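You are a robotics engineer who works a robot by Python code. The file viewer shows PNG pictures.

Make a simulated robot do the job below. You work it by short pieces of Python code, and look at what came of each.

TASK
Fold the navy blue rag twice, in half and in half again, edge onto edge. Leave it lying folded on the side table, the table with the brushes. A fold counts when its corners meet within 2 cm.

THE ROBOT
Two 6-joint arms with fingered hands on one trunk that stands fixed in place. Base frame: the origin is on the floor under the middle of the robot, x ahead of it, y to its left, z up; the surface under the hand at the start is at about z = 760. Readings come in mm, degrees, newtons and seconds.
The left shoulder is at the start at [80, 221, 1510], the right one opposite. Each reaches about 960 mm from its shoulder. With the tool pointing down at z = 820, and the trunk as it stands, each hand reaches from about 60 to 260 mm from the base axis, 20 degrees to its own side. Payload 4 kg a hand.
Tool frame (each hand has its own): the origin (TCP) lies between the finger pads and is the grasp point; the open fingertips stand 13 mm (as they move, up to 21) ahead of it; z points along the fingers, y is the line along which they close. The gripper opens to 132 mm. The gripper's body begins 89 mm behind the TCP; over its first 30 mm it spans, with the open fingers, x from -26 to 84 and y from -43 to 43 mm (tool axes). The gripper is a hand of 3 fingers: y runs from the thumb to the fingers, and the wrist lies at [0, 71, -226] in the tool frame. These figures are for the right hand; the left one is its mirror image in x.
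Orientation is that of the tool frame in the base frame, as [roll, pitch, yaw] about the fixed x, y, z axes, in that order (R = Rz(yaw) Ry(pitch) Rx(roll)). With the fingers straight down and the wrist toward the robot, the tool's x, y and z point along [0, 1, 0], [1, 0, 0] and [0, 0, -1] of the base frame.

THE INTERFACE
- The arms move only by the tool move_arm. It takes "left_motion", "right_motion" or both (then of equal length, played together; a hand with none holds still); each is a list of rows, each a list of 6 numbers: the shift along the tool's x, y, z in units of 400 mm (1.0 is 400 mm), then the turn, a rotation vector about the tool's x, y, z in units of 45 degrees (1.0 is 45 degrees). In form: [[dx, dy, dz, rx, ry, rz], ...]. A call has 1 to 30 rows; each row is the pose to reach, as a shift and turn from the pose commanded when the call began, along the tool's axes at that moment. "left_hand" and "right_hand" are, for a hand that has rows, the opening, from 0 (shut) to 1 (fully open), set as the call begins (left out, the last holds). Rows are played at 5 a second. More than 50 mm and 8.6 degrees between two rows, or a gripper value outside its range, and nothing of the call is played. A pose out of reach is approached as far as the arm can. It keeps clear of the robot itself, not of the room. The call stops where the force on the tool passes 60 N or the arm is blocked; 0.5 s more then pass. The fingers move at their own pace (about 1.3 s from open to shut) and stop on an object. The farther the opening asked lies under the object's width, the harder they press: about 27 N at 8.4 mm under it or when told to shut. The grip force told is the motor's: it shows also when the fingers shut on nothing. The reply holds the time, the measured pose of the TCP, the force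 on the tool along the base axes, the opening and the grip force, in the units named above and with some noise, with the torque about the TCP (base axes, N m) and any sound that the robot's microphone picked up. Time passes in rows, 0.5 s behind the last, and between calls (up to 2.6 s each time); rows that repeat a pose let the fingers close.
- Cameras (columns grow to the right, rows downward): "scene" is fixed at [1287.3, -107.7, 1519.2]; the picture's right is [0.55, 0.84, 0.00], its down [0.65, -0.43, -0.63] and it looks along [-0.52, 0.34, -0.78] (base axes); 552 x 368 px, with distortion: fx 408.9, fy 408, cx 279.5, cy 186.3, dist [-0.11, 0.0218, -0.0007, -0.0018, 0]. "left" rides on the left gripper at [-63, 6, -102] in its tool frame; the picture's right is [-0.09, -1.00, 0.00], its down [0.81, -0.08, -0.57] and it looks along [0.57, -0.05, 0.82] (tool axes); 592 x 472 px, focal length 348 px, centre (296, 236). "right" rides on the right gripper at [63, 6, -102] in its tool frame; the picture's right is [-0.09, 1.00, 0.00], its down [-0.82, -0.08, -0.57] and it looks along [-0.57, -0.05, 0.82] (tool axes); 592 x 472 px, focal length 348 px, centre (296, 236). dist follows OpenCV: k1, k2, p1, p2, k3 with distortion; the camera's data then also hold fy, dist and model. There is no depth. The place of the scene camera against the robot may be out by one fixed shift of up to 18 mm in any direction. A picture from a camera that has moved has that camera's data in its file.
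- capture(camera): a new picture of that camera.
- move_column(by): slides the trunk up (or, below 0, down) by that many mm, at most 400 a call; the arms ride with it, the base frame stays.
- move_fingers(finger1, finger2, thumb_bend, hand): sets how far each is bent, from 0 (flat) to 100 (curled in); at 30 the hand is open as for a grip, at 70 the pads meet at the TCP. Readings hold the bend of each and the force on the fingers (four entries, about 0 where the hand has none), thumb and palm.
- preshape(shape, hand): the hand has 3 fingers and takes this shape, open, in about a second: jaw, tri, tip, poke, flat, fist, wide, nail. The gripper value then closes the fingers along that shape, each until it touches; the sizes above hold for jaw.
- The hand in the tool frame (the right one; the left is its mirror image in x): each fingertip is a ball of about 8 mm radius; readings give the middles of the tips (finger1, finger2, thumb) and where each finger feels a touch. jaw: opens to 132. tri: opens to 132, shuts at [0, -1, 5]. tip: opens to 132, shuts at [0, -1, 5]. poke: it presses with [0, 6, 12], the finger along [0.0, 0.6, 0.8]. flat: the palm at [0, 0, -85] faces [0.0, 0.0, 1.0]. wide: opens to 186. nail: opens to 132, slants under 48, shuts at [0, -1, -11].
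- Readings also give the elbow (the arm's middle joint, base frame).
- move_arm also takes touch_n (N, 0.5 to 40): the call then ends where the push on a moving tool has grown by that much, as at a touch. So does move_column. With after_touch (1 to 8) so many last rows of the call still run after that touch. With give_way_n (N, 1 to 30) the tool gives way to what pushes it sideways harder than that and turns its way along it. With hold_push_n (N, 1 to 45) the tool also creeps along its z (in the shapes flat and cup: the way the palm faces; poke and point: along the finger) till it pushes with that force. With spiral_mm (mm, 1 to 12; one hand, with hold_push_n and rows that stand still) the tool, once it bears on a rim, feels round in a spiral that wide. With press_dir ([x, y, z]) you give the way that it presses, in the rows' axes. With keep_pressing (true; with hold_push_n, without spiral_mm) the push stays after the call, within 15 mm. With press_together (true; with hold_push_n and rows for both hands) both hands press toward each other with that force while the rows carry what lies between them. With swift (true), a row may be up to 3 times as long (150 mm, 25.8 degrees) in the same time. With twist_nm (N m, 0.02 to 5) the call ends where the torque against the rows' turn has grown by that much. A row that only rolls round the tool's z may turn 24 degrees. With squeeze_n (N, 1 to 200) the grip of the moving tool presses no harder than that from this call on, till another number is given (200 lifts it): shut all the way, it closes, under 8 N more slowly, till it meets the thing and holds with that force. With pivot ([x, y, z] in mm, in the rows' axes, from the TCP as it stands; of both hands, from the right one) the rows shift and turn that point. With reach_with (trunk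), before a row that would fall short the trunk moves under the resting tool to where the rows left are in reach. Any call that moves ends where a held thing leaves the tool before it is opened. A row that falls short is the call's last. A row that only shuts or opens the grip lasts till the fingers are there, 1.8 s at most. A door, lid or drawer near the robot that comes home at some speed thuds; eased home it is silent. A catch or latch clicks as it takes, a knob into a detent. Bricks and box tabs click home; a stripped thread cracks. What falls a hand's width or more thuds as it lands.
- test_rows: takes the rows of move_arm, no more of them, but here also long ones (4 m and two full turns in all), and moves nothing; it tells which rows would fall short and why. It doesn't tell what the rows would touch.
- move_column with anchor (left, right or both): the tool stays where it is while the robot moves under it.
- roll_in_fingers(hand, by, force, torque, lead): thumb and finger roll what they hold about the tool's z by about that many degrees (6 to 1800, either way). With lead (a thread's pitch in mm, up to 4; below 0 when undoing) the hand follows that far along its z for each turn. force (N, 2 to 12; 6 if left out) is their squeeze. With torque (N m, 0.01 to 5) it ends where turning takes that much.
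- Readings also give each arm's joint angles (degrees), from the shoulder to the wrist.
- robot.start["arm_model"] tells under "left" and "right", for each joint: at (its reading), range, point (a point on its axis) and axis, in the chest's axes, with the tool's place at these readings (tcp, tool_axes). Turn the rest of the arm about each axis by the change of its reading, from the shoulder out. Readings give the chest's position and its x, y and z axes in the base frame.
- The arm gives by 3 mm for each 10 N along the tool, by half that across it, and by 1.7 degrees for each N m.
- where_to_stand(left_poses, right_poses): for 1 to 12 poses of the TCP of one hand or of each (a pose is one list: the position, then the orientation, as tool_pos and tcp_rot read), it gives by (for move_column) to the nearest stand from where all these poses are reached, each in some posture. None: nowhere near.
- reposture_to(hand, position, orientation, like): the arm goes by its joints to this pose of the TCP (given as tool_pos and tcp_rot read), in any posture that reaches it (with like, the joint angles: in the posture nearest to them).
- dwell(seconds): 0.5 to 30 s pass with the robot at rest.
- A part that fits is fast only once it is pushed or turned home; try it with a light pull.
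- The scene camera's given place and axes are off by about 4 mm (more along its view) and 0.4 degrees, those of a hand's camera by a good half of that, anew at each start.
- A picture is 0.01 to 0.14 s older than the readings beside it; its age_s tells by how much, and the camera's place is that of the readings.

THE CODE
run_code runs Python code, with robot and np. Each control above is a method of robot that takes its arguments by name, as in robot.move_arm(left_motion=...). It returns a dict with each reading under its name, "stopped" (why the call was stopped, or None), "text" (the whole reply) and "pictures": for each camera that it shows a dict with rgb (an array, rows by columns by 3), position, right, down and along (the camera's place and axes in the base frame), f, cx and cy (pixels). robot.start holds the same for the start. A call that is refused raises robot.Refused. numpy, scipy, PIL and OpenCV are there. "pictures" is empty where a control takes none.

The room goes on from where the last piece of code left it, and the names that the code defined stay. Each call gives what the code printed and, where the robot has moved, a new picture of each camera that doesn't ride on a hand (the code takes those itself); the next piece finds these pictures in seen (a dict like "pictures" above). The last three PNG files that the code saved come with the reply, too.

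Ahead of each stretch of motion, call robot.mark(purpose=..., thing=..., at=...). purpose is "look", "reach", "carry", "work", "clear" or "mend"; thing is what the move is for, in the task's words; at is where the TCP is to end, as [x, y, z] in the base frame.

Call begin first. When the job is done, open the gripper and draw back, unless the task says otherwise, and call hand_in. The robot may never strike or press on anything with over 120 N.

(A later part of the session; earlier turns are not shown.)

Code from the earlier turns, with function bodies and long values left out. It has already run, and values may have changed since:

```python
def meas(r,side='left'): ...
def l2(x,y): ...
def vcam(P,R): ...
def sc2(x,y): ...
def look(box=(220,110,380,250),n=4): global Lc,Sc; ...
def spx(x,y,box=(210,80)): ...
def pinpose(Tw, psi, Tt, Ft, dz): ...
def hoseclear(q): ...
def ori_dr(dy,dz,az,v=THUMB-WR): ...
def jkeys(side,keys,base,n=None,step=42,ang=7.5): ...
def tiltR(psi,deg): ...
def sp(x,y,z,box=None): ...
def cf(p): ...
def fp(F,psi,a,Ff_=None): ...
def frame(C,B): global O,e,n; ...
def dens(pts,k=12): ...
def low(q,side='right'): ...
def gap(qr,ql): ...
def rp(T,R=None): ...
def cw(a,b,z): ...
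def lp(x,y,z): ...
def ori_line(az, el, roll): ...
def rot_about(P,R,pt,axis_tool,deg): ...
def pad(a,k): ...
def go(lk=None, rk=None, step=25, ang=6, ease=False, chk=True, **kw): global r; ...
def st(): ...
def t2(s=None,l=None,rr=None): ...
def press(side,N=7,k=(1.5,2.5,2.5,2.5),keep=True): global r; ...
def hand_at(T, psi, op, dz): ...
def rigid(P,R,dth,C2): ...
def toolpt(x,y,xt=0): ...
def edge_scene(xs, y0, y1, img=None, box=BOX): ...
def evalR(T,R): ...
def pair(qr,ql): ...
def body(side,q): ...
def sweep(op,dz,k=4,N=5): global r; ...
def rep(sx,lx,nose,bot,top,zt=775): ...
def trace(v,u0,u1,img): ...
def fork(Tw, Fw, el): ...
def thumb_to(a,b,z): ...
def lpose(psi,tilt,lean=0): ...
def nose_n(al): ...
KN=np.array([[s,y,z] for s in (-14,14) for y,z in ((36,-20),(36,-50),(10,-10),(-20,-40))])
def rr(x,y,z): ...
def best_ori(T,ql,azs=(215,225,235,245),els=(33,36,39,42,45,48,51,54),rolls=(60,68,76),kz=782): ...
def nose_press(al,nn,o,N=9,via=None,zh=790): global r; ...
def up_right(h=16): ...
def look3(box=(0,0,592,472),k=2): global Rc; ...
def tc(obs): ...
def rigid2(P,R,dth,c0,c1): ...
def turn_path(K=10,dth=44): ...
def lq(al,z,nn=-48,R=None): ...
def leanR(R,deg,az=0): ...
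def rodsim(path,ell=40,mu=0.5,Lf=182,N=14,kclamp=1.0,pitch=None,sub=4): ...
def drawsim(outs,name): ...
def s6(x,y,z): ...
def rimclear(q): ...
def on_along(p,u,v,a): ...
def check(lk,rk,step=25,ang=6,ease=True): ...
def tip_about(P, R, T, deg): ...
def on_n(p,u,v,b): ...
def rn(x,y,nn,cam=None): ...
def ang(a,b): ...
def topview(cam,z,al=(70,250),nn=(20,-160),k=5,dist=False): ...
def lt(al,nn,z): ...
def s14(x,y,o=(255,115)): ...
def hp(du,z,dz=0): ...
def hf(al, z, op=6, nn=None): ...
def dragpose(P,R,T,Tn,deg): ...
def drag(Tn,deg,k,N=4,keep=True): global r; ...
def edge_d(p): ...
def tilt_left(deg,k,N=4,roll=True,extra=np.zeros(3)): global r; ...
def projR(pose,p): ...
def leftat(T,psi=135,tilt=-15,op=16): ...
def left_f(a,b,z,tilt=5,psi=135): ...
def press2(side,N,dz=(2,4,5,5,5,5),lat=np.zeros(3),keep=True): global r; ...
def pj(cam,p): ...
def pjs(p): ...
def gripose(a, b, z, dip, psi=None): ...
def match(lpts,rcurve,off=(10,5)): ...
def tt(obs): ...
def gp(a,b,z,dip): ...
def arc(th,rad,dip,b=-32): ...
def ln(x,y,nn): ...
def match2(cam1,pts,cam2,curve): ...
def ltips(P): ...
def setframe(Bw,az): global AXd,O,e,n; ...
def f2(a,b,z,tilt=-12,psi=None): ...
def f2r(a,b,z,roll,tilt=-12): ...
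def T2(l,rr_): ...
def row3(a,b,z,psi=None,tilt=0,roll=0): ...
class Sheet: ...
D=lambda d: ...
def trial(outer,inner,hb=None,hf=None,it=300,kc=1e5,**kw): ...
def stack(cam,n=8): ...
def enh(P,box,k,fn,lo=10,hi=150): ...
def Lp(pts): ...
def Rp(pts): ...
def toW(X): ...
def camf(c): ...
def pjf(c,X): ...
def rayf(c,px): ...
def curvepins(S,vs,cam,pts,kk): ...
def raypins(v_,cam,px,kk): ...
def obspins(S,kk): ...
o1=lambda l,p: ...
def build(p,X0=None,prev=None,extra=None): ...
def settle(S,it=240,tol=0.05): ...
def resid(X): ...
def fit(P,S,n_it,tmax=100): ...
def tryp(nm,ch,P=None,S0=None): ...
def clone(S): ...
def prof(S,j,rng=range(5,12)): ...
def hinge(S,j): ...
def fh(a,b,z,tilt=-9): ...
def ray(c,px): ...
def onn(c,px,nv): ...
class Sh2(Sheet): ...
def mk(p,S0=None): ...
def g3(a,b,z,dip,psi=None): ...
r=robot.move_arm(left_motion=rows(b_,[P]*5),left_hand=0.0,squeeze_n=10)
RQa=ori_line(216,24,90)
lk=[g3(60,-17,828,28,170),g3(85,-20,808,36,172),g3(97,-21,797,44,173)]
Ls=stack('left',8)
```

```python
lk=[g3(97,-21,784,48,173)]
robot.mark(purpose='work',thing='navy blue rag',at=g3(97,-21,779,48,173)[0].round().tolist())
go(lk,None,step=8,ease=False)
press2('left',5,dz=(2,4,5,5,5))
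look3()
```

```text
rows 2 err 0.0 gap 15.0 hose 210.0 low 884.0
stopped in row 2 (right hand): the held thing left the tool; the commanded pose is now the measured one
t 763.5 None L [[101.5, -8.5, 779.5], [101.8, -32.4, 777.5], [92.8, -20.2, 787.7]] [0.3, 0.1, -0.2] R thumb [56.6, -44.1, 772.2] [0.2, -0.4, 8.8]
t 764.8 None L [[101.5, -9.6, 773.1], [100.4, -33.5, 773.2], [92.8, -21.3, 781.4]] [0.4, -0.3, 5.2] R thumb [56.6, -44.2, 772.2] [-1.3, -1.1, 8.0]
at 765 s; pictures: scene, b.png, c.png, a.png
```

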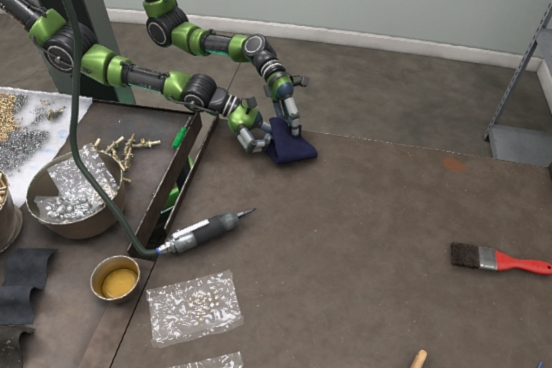

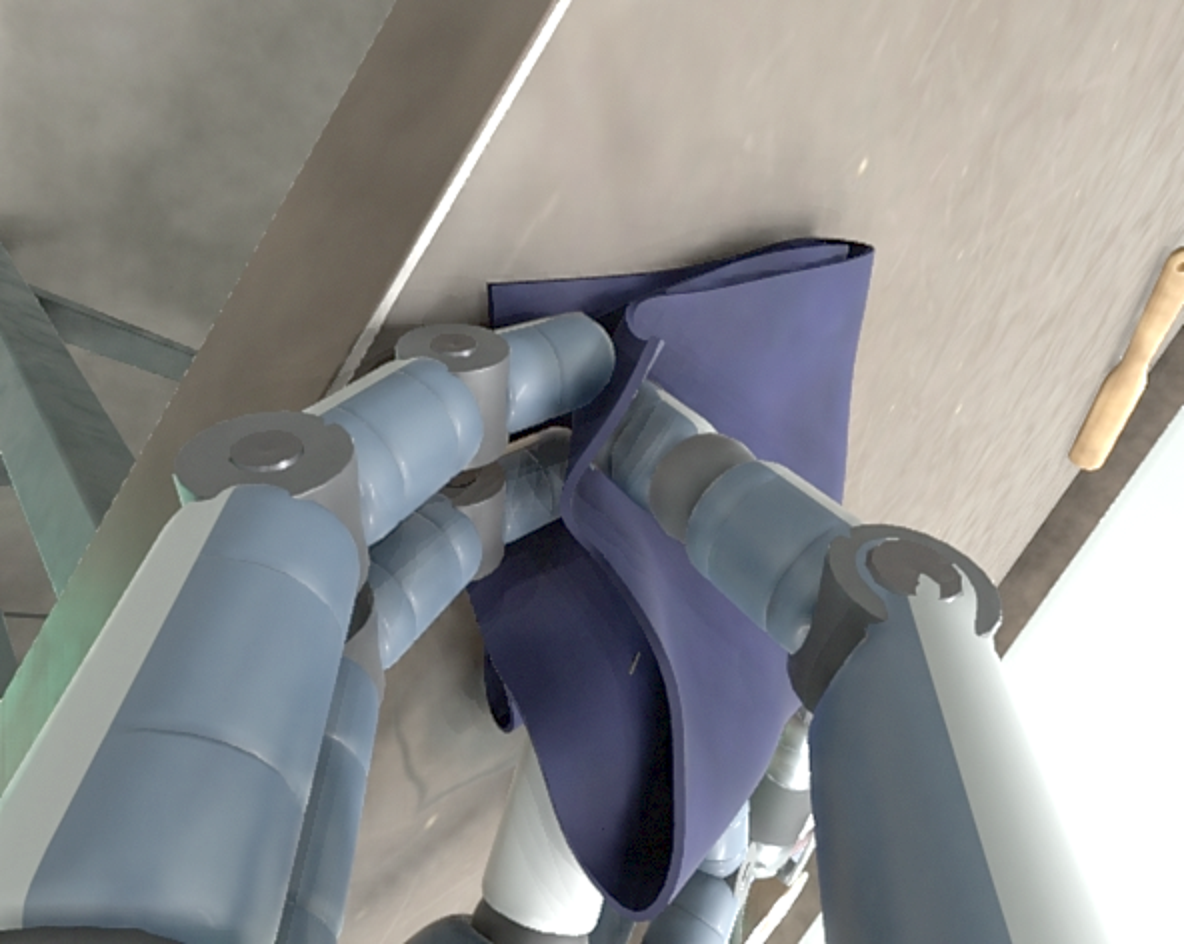

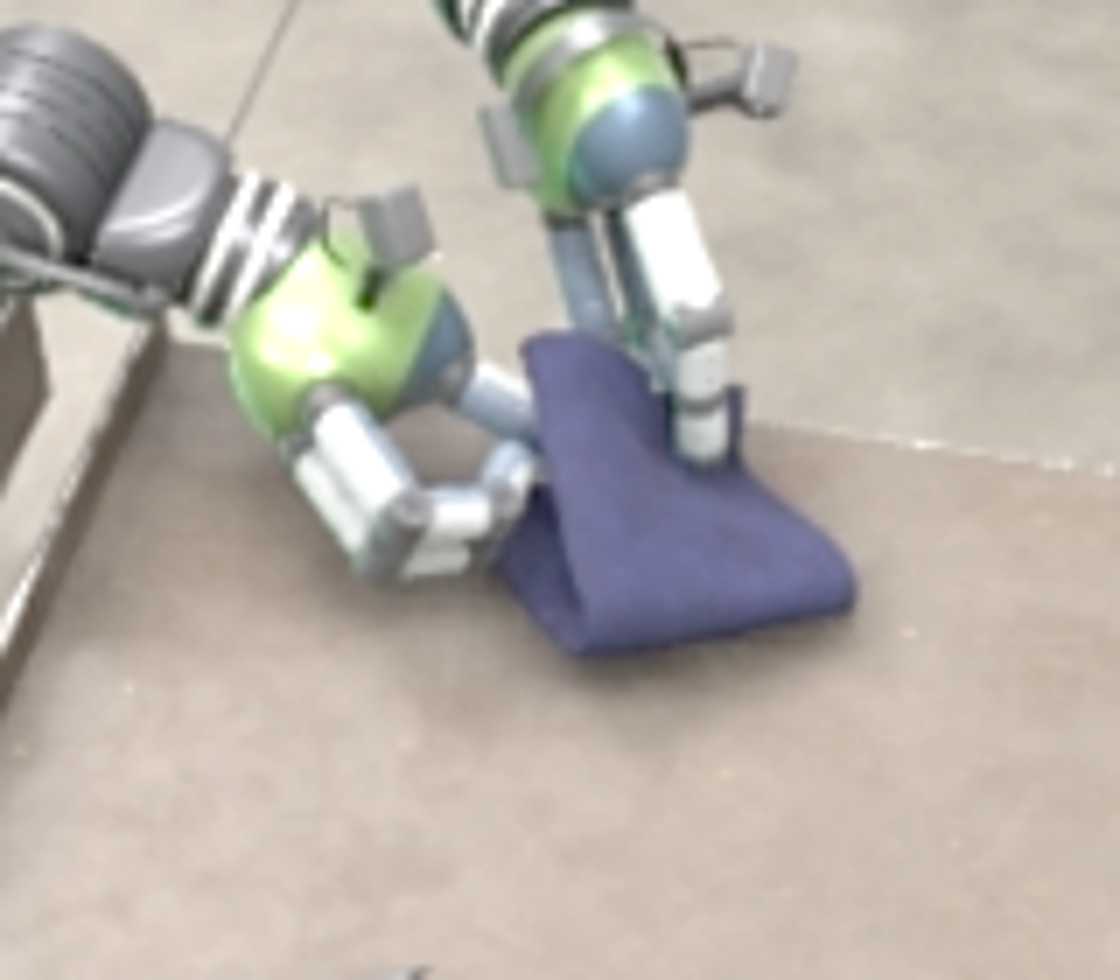

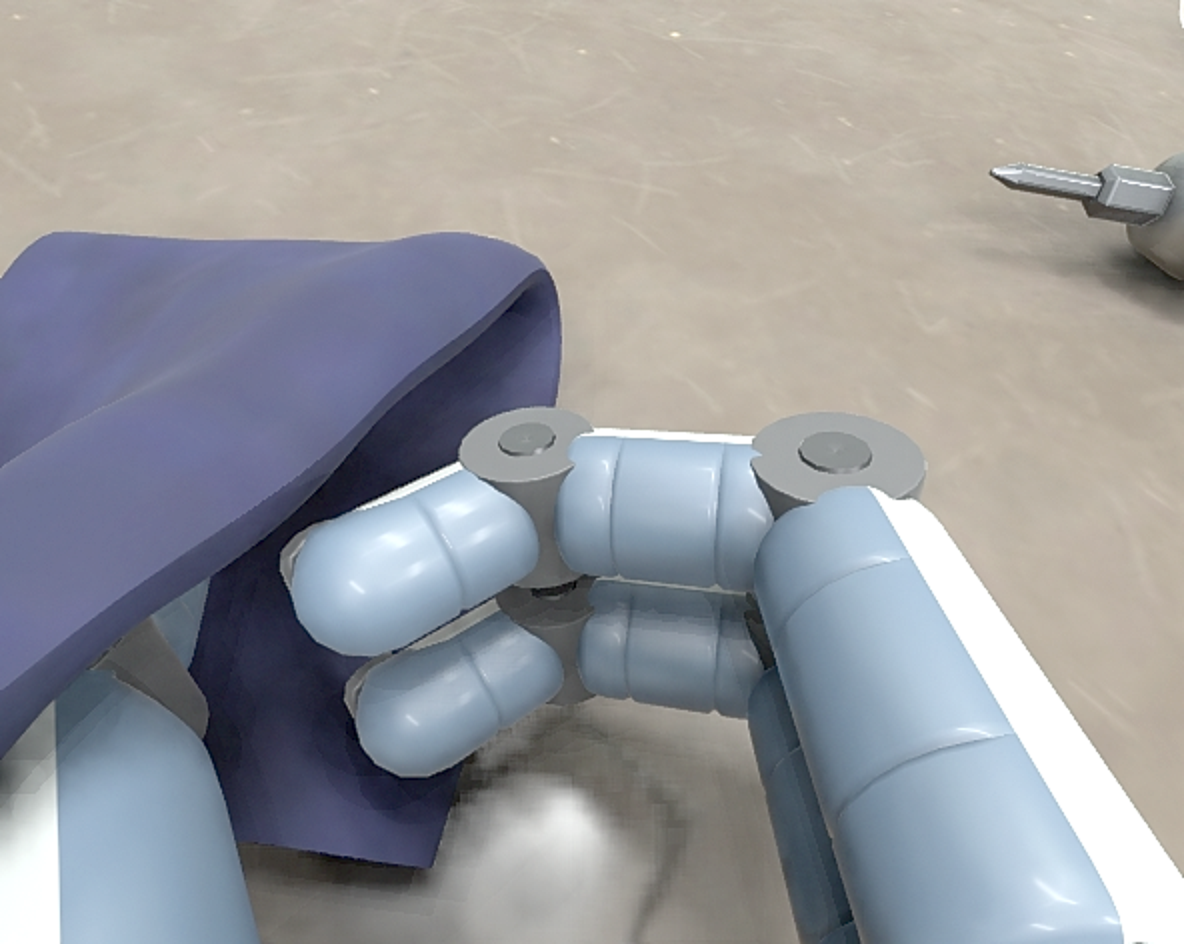

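```python
rk=[rp(cw(58,-46,778),RQa),rp(cw(72,-62,783),RQa),rp(cw(92,-88,792),RQa),rp(cw(108,-122,806),ori_line(226,27,91)),rp(cw(104,-134,826),ori_line(240,31,93))]
_=check(None,rk,step=14)
```

```text
[102.0, -21.0, 781.0] [57.0, -45.0, 776.0] 0.0 0.0 (18, 'thumb2') low 887 rim 44 hose 208 kn 786
[102.0, -21.0, 781.0] [60.0, -48.0, 780.0] 0.0 0.0 (22, 'thumb') low 885 rim 48 hose 208 kn 790
[102.0, -21.0, 781.0] [69.0, -58.0, 782.0] 0.0 0.0 (22, 'thumb') low 876 rim 43 hose 210 kn 793
[102.0, -21.0, 781.0] [77.0, -68.0, 785.0] 0.0 0.0 (24, 'thumb') low 869 rim 41 hose 213 kn 795
[102.0, -21.0, 781.0] [85.0, -77.0, 788.0] 0.0 0.0 (30, 'thumb') low 863 rim 41 hose 214 kn 798
[102.0, -21.0, 781.0] [91.0, -86.0, 791.0] 0.0 0.0 (38, 'thumb') low 859 rim 42 hose 213 kn 802
[102.0, -21.0, 781.0] [97.0, -98.0, 795.0] 0.0 0.0 (49, 'thumb') low 851 rim 38 hose 201 kn 807
[102.0, -21.0, 781.0] [103.0, -112.0, 800.0] 0.0 0.0 (64, 'thumb') low 845 rim 37 hose 181 kn 813
[102.0, -21.0, 781.0] [108.0, -122.0, 806.0] 0.0 0.0 (75, 'thumb') low 842 rim 42 hose 163 kn 820
[102.0, -21.0, 781.0] [111.0, -126.0, 811.0] 0.0 0.0 (78, 'thumb') low 843 rim 49 hose 143 kn 828
[102.0, -21.0, 781.0] [109.0, -130.0, 818.0] 0.0 0.0 (80, 'thumb') low 847 rim 58 hose 120 kn 836
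[102.0, -21.0, 781.0] [106.0, -133.0, 823.0] 0.0 0.0 (82, 'thumb') low 852 rim 66 hose 103 kn 843
[102.0, -21.0, 781.0] [104.0, -134.0, 826.0] 0.0 0.0 (83, 'thumb') low 855 rim 70 hose 95 kn 846
at 765 s; pictures: none, as the robot has not moved
```

```python
robot.mark(purpose='clear',thing='navy blue rag',at=rk[-1][0].round().tolist())
go(None,rk,step=14,ease=True)
look3()
```

```text
rows 13 err 0.0 gap 19.0 hose 95.0 low 842.0
t 767.8 None L [[101.2, -9.5, 773.3], [100.2, -33.4, 773.4], [92.5, -21.2, 781.6]] [-0.8, -0.4, 4.9] R thumb [105.3, -135.7, 821.4] [0.2, -0.1, -0.2]
at 768 s; pictures: scene, b.png, c.png, a.png
```

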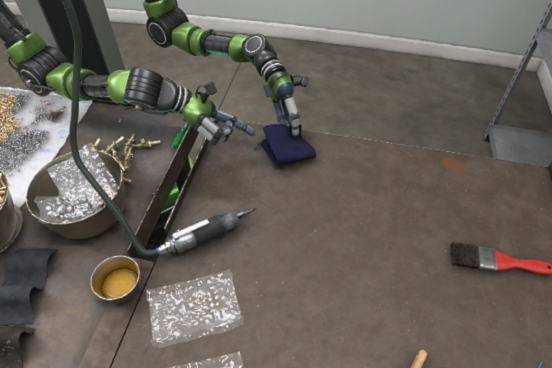

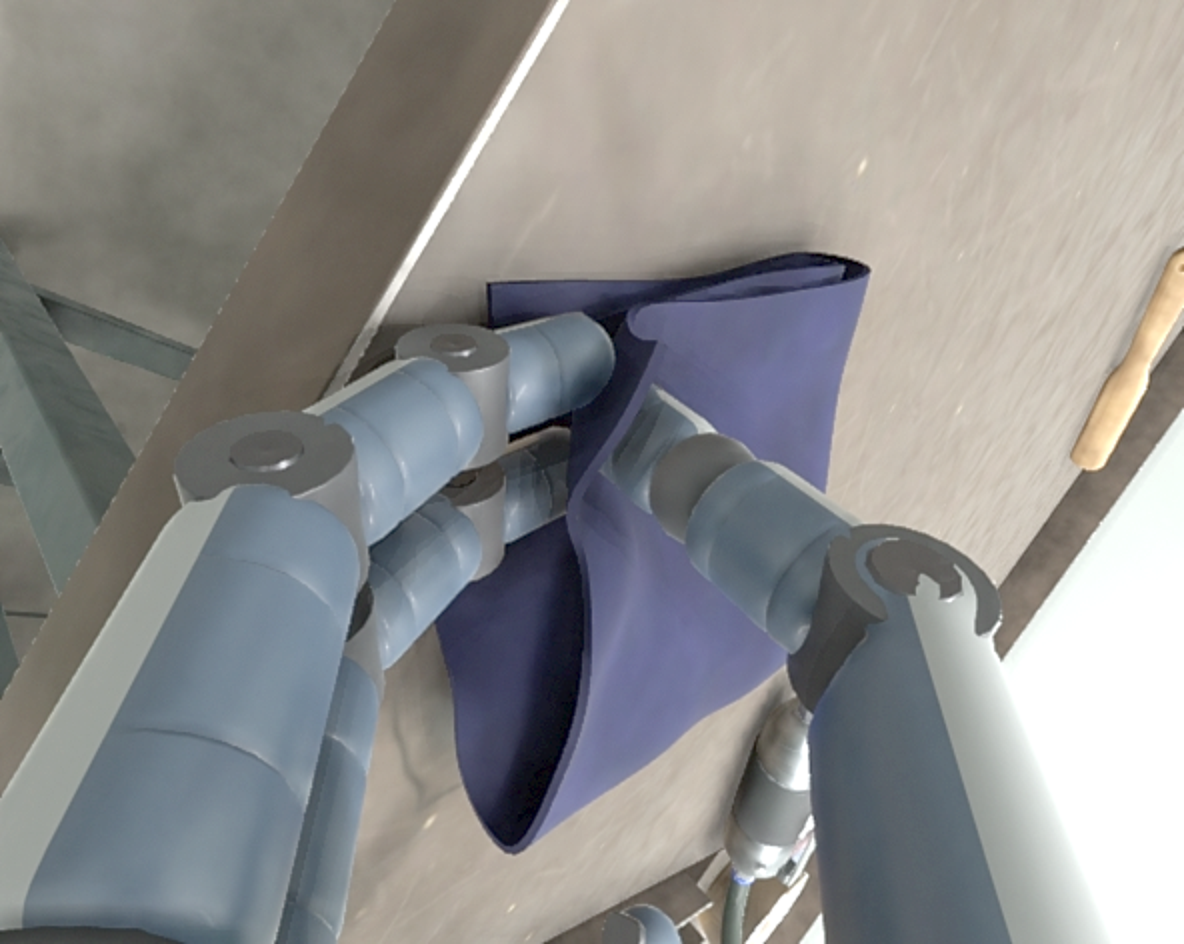

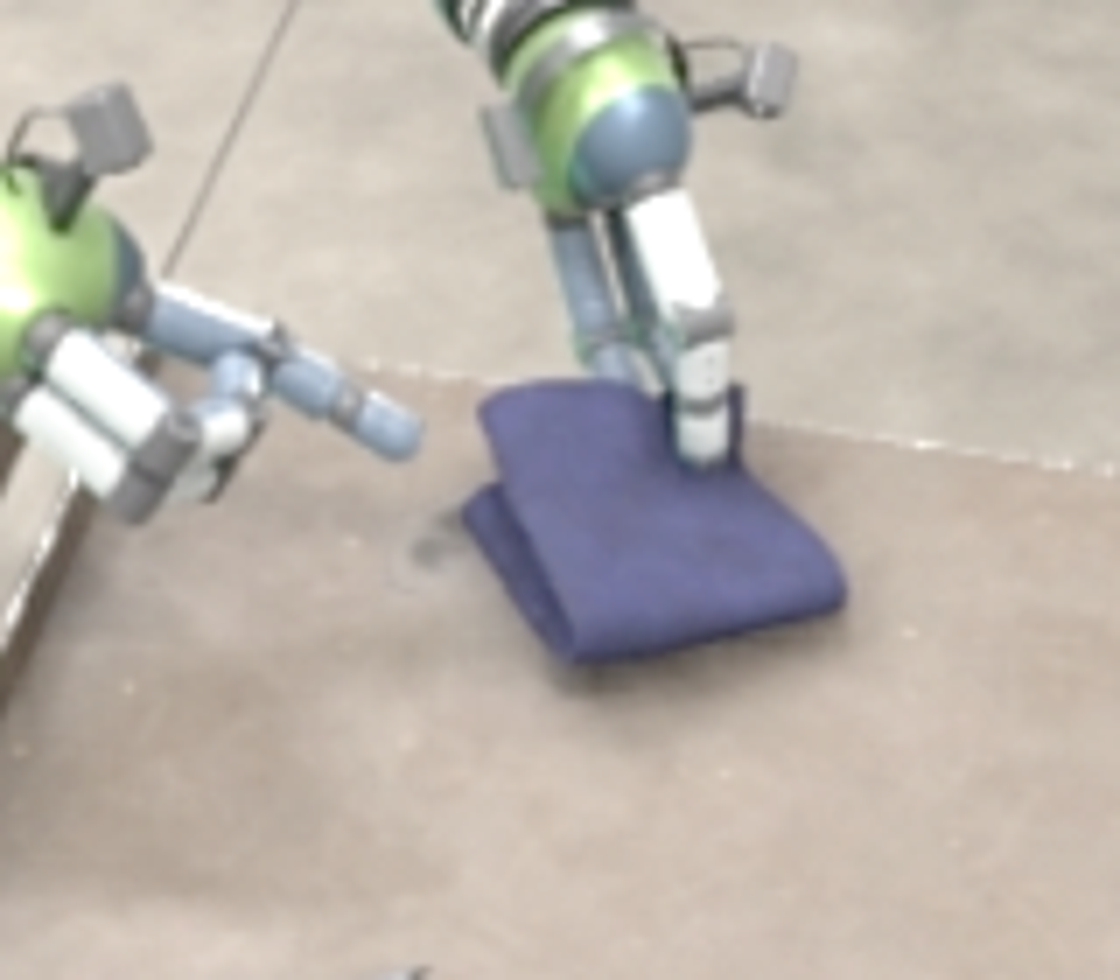

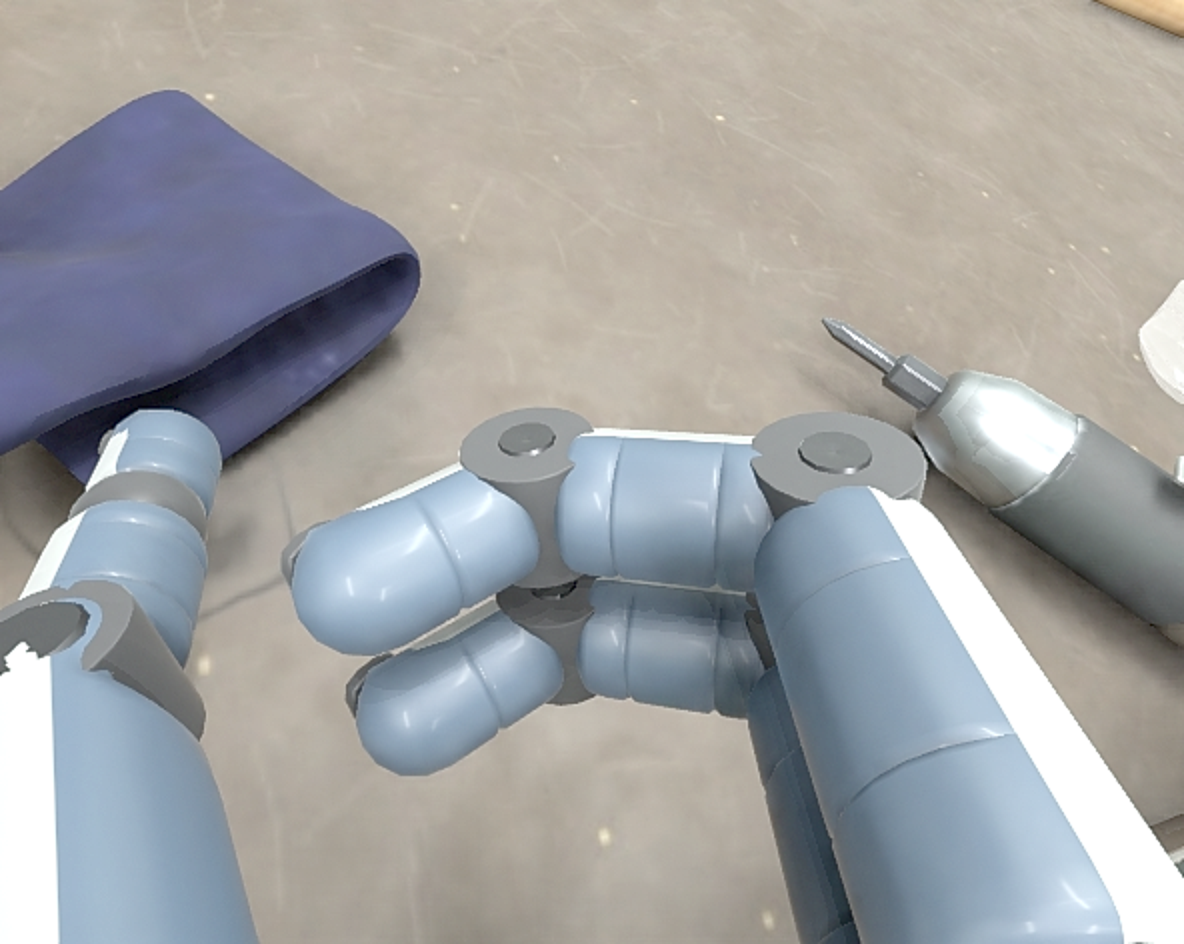

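```python
print('B',lp(488,283,762),lp(488,283,764),'NL scene',cf(sp(462,515,763)))
print('free edge bottom',lp(650,279,762),lp(805,254,762),'nose', t2(s=(847,595),l=(869,270)), T2((869,270),(178,92)))
print('C',t2(s=(744,385),l=(655,343)))
print('NR',t2(s=(478,412),l=(513,852)))
print('junction',t2(s=(575,660),rr=(418,265)))
Ls=stack('left',8); enh(Ls,(235,110,445,200),6,'a.png',10,170)
Rs=stack('right',8); enh(Rs,(0,30,230,250),5,'b.png',10,170)
```

```text
B [109.4   1.2 762. ] [110.8   2.1 764. ] NL scene [ 113.7 -107.7  763. ]
free edge bottom [ 70.1  -4.5 762. ] [ 13.3  -7.1 762. ] nose ([5.9, -6.7, 776.5], 1.2) ([14.5, -5.0, 780.6], [0.6, 0.6])
C ([102.8, 2.6, 793.8], 0.6)
NR ([127.6, -95.2, 800.0], 1.9)
junction ([12.4, -107.6, 786.0], 2.4)
at 768 s; pictures: a.png, b.png
```

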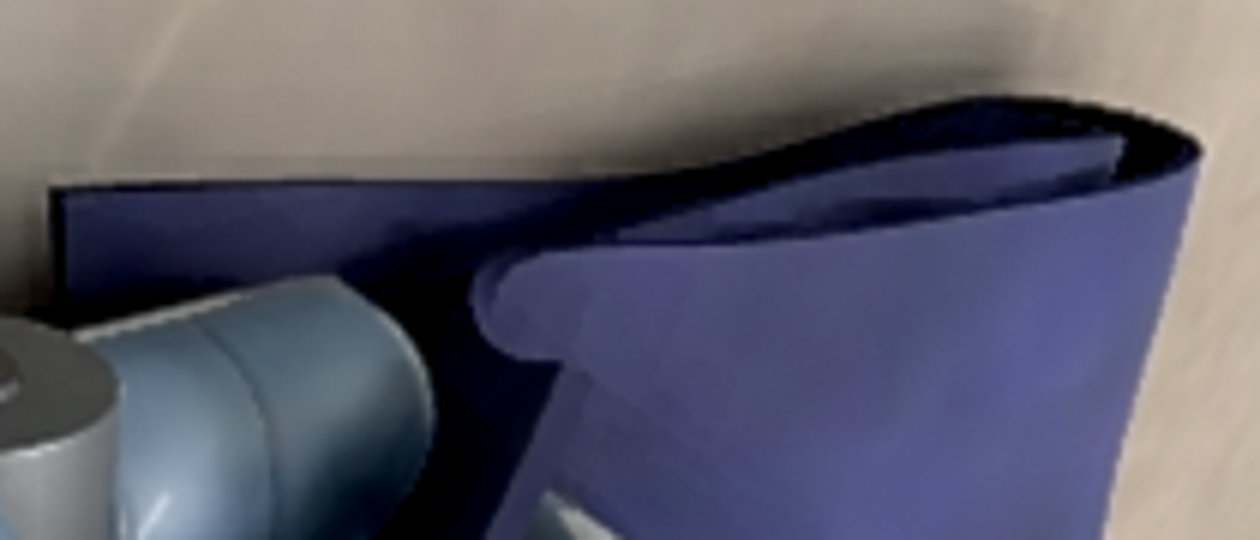

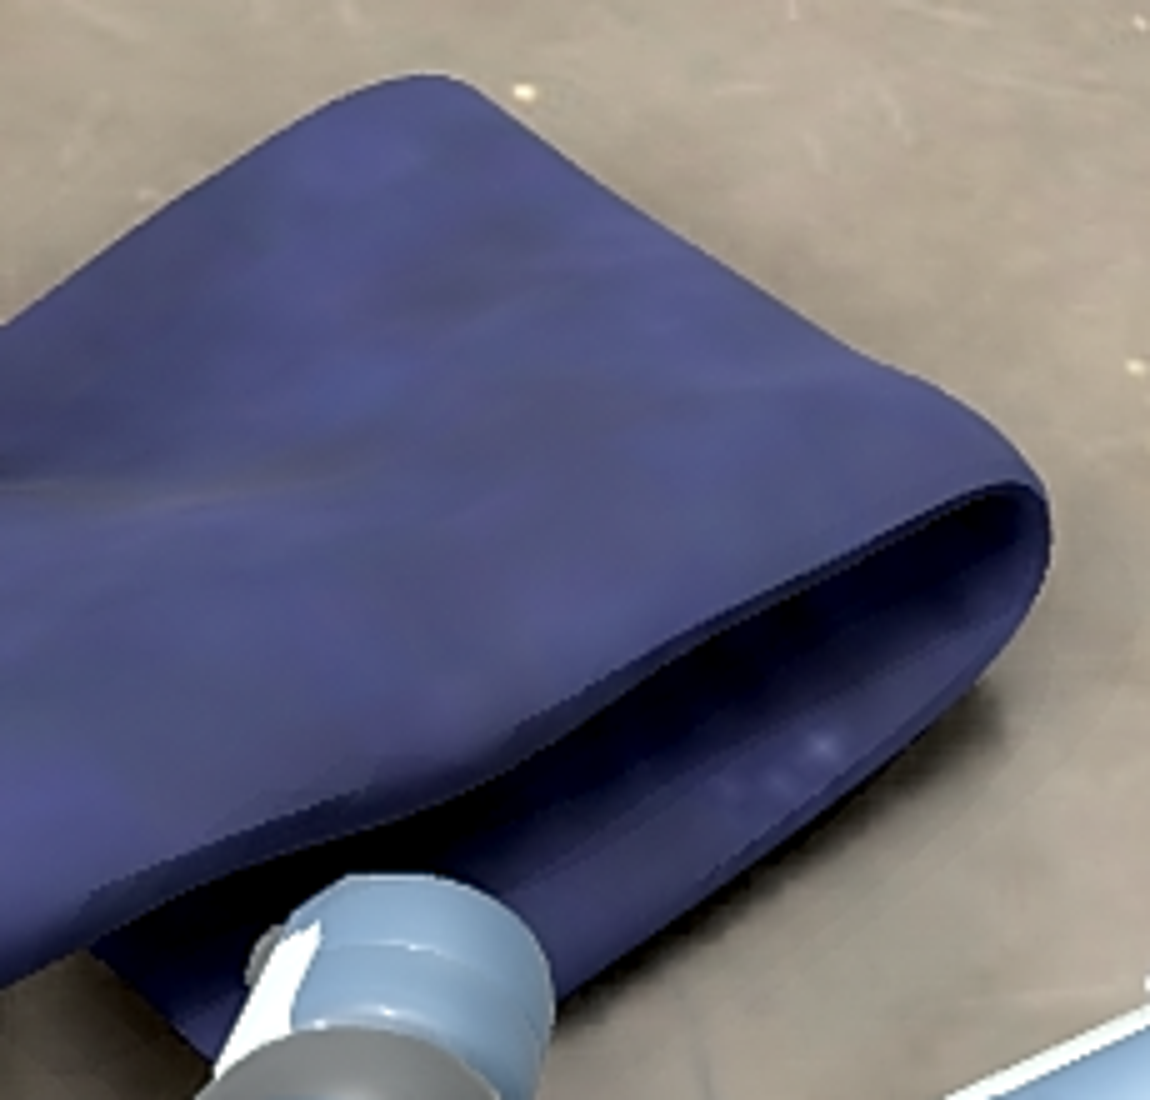

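```python
RQb=ori_line(240,32,93)
rk=[rp(cw(84,-98,826),RQb),rp(cw(66,-48,808),RQb),rp(cw(64,-35,787),RQb)]
_=check(None,rk+[rp(cw(64,-35,776),RQb)],step=14)
P,R=rp(cw(64,-35,776),RQb); print([cf(P+R@k).tolist() for k in KN])
```

```text
[101.0, -21.0, 781.0] [103.0, -132.0, 823.0] 0.0 0.0 (82, 'thumb') low 858 rim 70 hose 96 kn 845
[101.0, -21.0, 781.0] [98.0, -124.0, 824.0] 0.0 0.0 (79, 'thumb') low 863 rim 74 hose 98 kn 846
[101.0, -21.0, 781.0] [92.0, -113.0, 826.0] 0.0 0.0 (71, 'thumb') low 870 rim 80 hose 101 kn 847
[101.0, -21.0, 781.0] [86.0, -103.0, 826.0] 0.0 0.0 (61, 'thumb') low 877 rim 85 hose 106 kn 847
[101.0, -21.0, 781.0] [81.0, -92.0, 826.0] 0.0 0.0 (52, 'thumb') low 884 rim 91 hose 110 kn 847
[101.0, -21.0, 781.0] [77.0, -81.0, 823.0] 0.0 0.0 (43, 'thumb') low 893 rim 96 hose 113 kn 845
[101.0, -21.0, 781.0] [72.0, -69.0, 820.0] 0.0 0.0 (36, 'thumb') low 902 rim 101 hose 118 kn 841
[101.0, -21.0, 781.0] [69.0, -58.0, 814.0] 0.0 0.0 (32, 'thumb') low 911 rim 102 hose 123 kn 836
[101.0, -21.0, 781.0] [66.0, -49.0, 809.0] 0.0 0.0 (26, 'thumb') low 917 rim 100 hose 126 kn 830
[101.0, -21.0, 781.0] [65.0, -41.0, 800.0] 0.0 0.0 (18, 'thumb') low 921 rim 96 hose 130 kn 822
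[101.0, -21.0, 781.0] [64.0, -35.0, 789.0] 0.0 0.0 (13, 'thumb') low 924 rim 89 hose 133 kn 810
[101.0, -21.0, 781.0] [64.0, -35.0, 780.0] 0.0 0.0 (12, 'thumb') low 924 rim 82 hose 134 kn 802
[101.0, -21.0, 781.0] [64.0, -35.0, 776.0] 0.0 0.0 (12, 'thumb') low 924 rim 79 hose 135 kn 797
[[16.6, -133.4, 810.0], [39.8, -147.5, 822.7], [24.8, -110.0, 797.4], [66.5, -102.5, 800.5], [12.3, -119.2, 833.7], [35.5, -133.3, 846.4], [20.5, -95.7, 821.1], [62.1, -88.2, 824.2]]
at 768 s; pictures: none, as the robot has not moved
```

```python
robot.mark(purpose='work',thing='navy blue rag',at=rp(cw(64,-35,776),RQb)[0].round().tolist())
go(None,rk,step=14,ease=True)
press2('right',8,dz=(4,8,10,11,11))
look3()
```

```text
rows 12 err 0.0 gap 15.0 hose 96.0 low 858.0
t 770.5 None L [[101.2, -9.4, 773.3], [100.2, -33.3, 773.4], [92.5, -21.1, 781.6]] [-0.6, -1.4, 3.9] R thumb [60.5, -35.3, 786.5] [0.4, 0.2, -0.5]
t 771.8 None L [[101.3, -9.5, 773.2], [100.2, -33.4, 773.3], [92.6, -21.2, 781.5]] [1.3, -0.1, 4.4] R thumb [60.8, -34.2, 775.6] [-0.3, -0.4, 7.7]
at 772 s; pictures: scene, b.png, c.png, a.png
```

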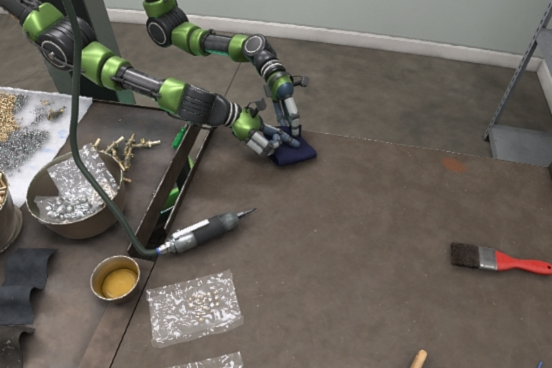

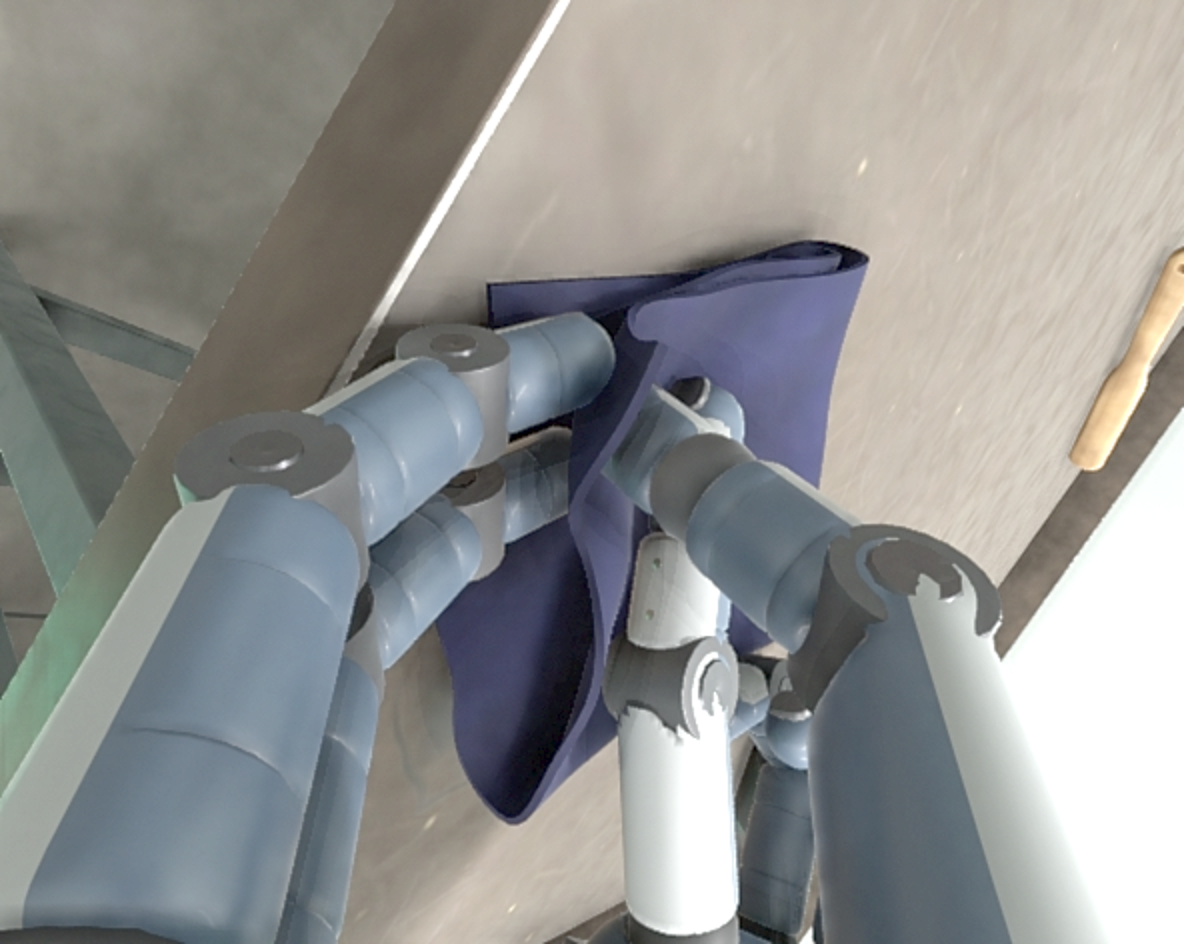

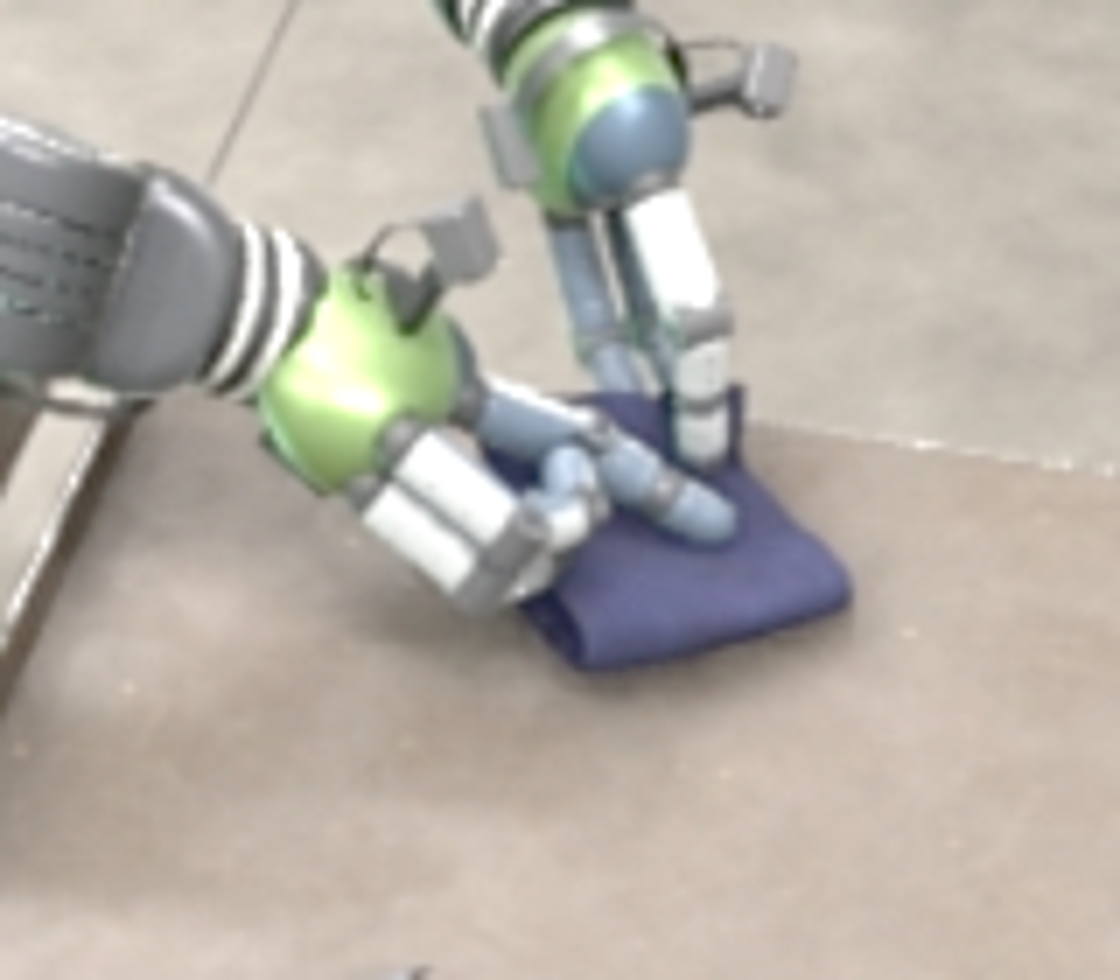

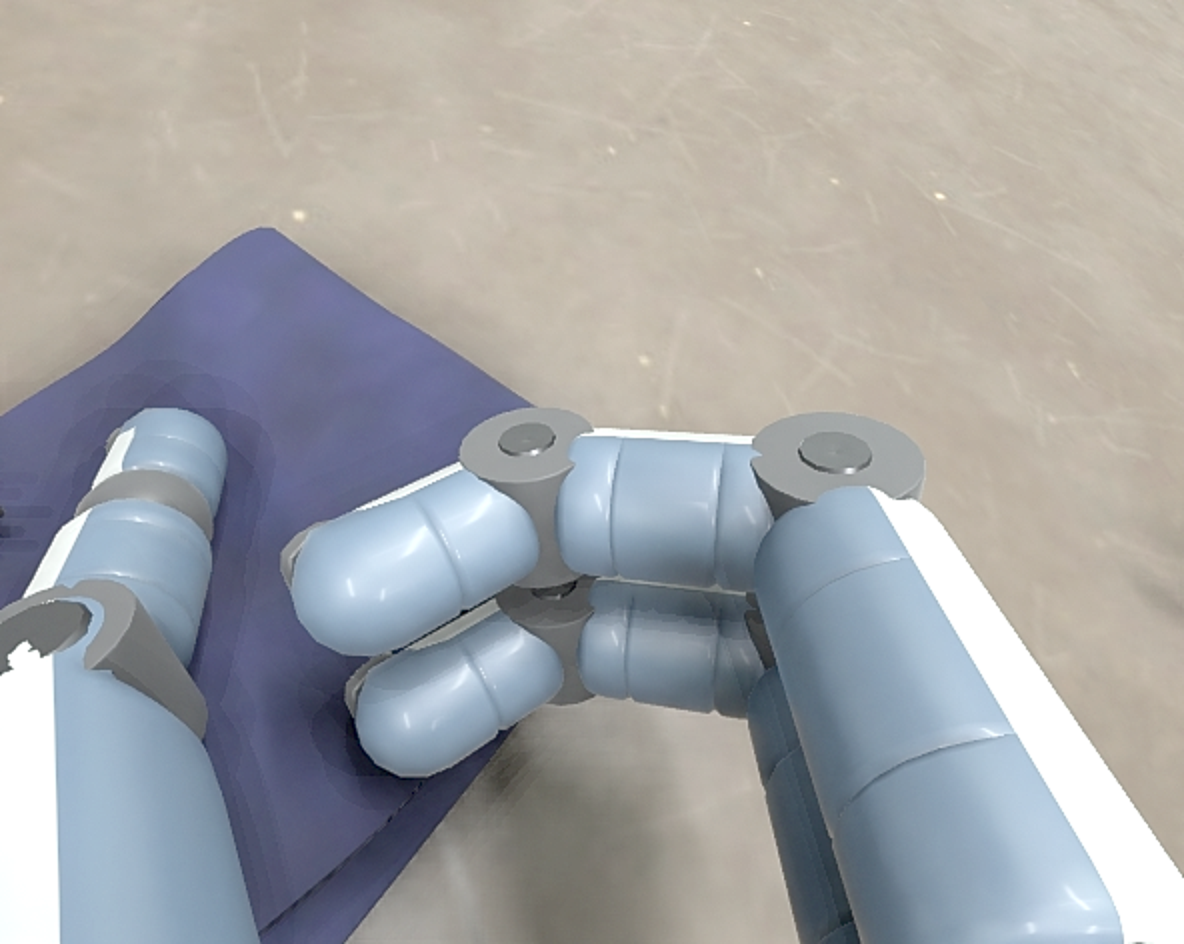

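```python
robot.mark(purpose='clear',thing='navy blue rag',at=gripose(132,-24,812,50)[0].round().tolist())
go([g3(96,-21,788,46,173)],None,step=12)
P,R=meas(r,'left')
r=robot.move_arm(left_motion=[[0]*6,[0]*6],left_hand=0.15); st()
look3()
```

```text
rows 1 err 0.0 gap 13.0 hose 134.0 low 925.0
t 773.0 None L [[100.7, -8.6, 780.1], [99.9, -32.5, 778.4], [92.2, -20.3, 788.5]] [1.5, -0.4, -2.1] R thumb [61.0, -33.0, 774.9] [-1.5, -1.1, 8.1]
t 774.6 None L [[110.6, -8.4, 773.8], [110.8, -31.7, 773.3], [84.9, -20.0, 798.5]] [1.4, 0.4, 2.6] R thumb [60.6, -32.9, 774.9] [-1.2, -0.1, 7.4]
at 775 s; pictures: scene, b.png, c.png, a.png
```

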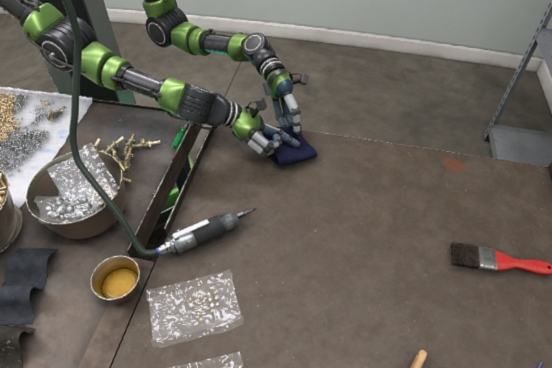

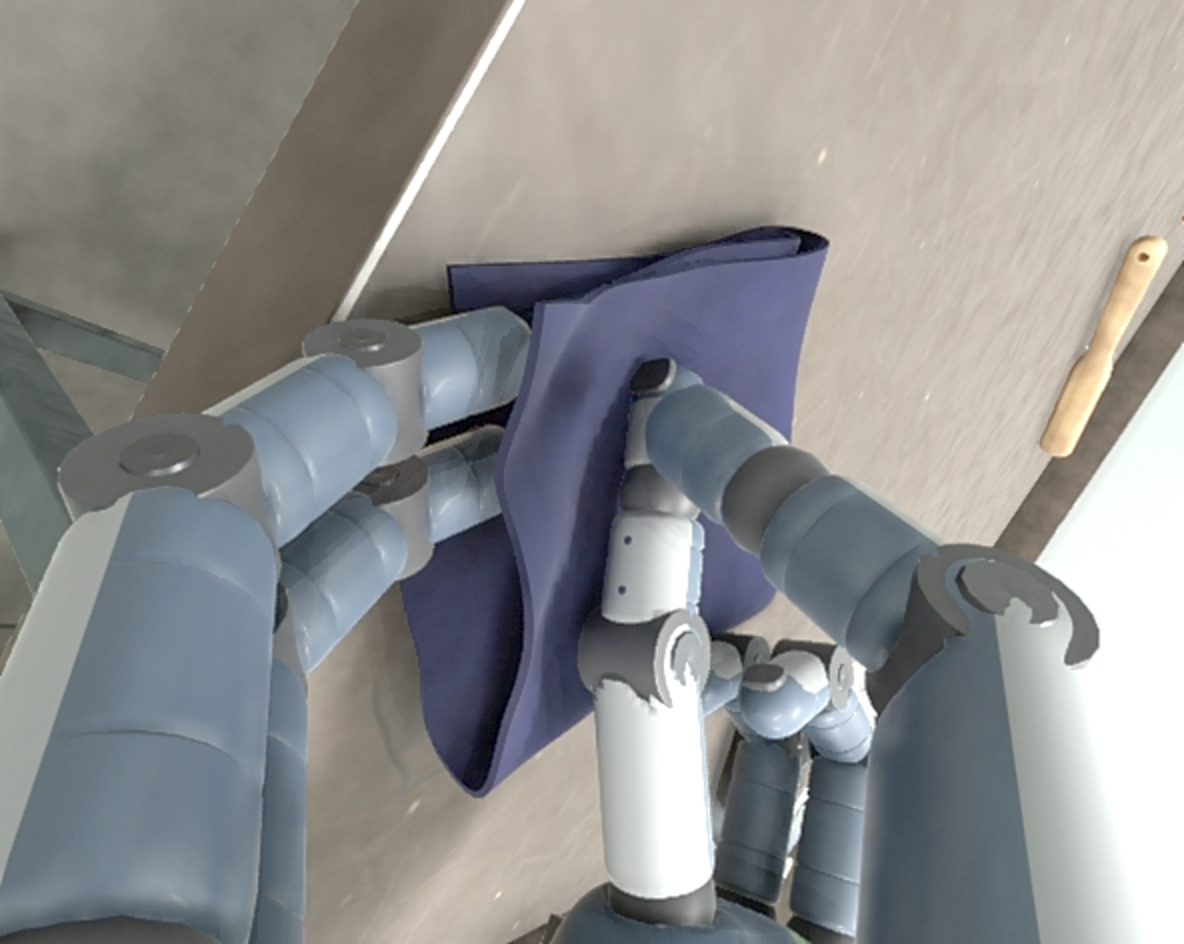

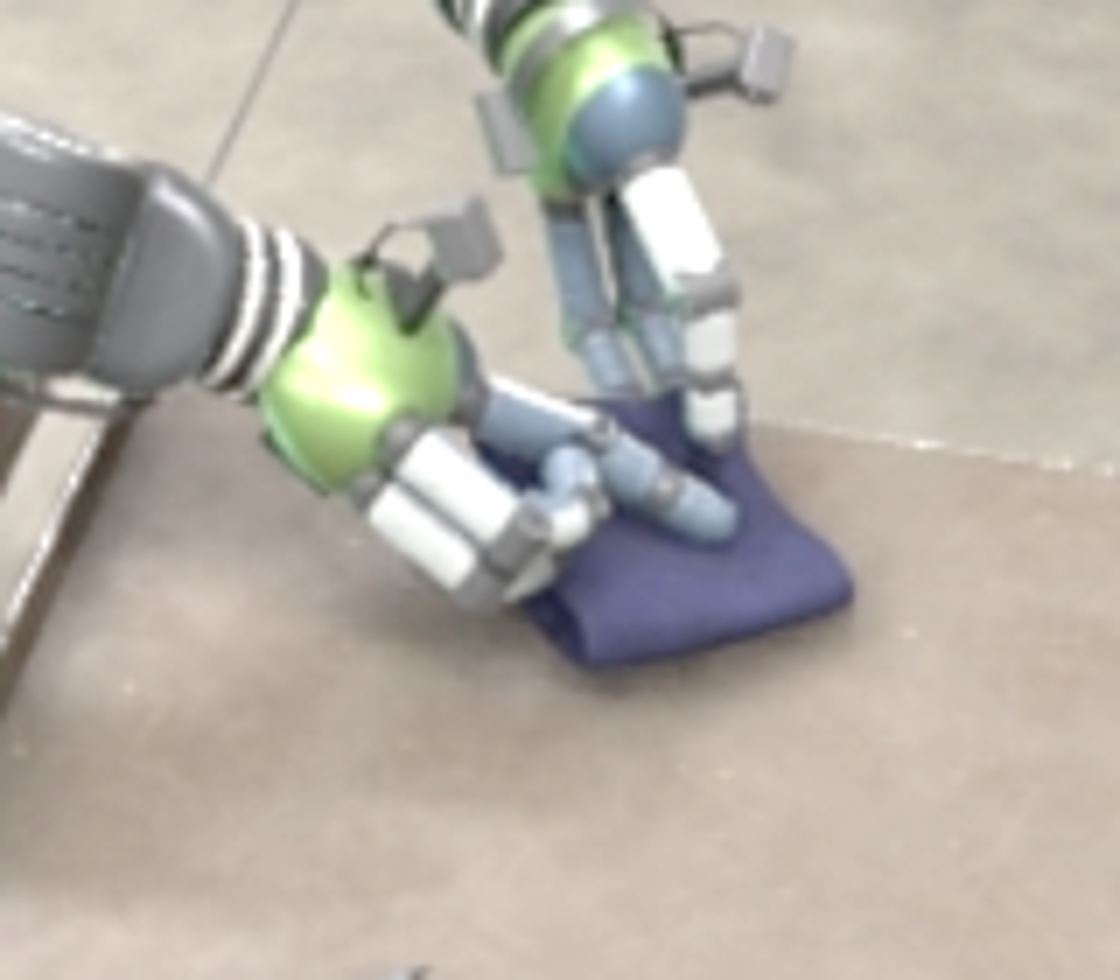

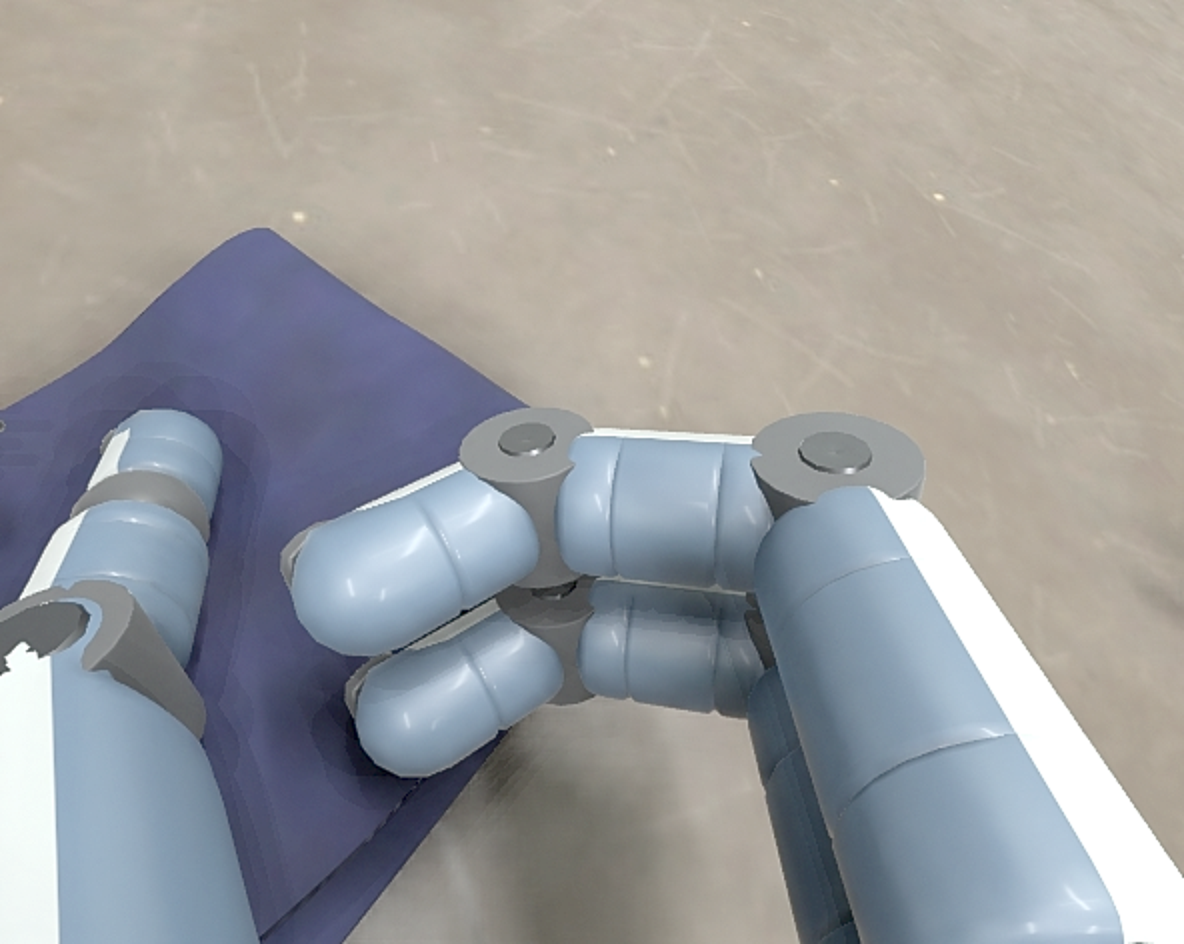

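```python
lk=[g3(102,-21,795,46,173),g3(120,-21,802,48,173),gripose(128,-22,825,55),gripose(118,-18,848,62)]
robot.mark(purpose='clear',thing='navy blue rag',at=lk[-1][0].round().tolist())
go(lk,None,step=12,ease=True)
look3()
```

```text
rows 9 err 0.0 gap 16.0 hose 135.0 low 925.0
t 776.9 None L [[134.2, -7.1, 839.5], [133.8, -31.3, 839.1], [101.7, -19.2, 856.7]] [0.1, 0.5, -0.3] R thumb [60.7, -32.9, 774.7] [-1.1, 0.0, 8.4]
at 777 s; pictures: scene, b.png, c.png, a.png
```

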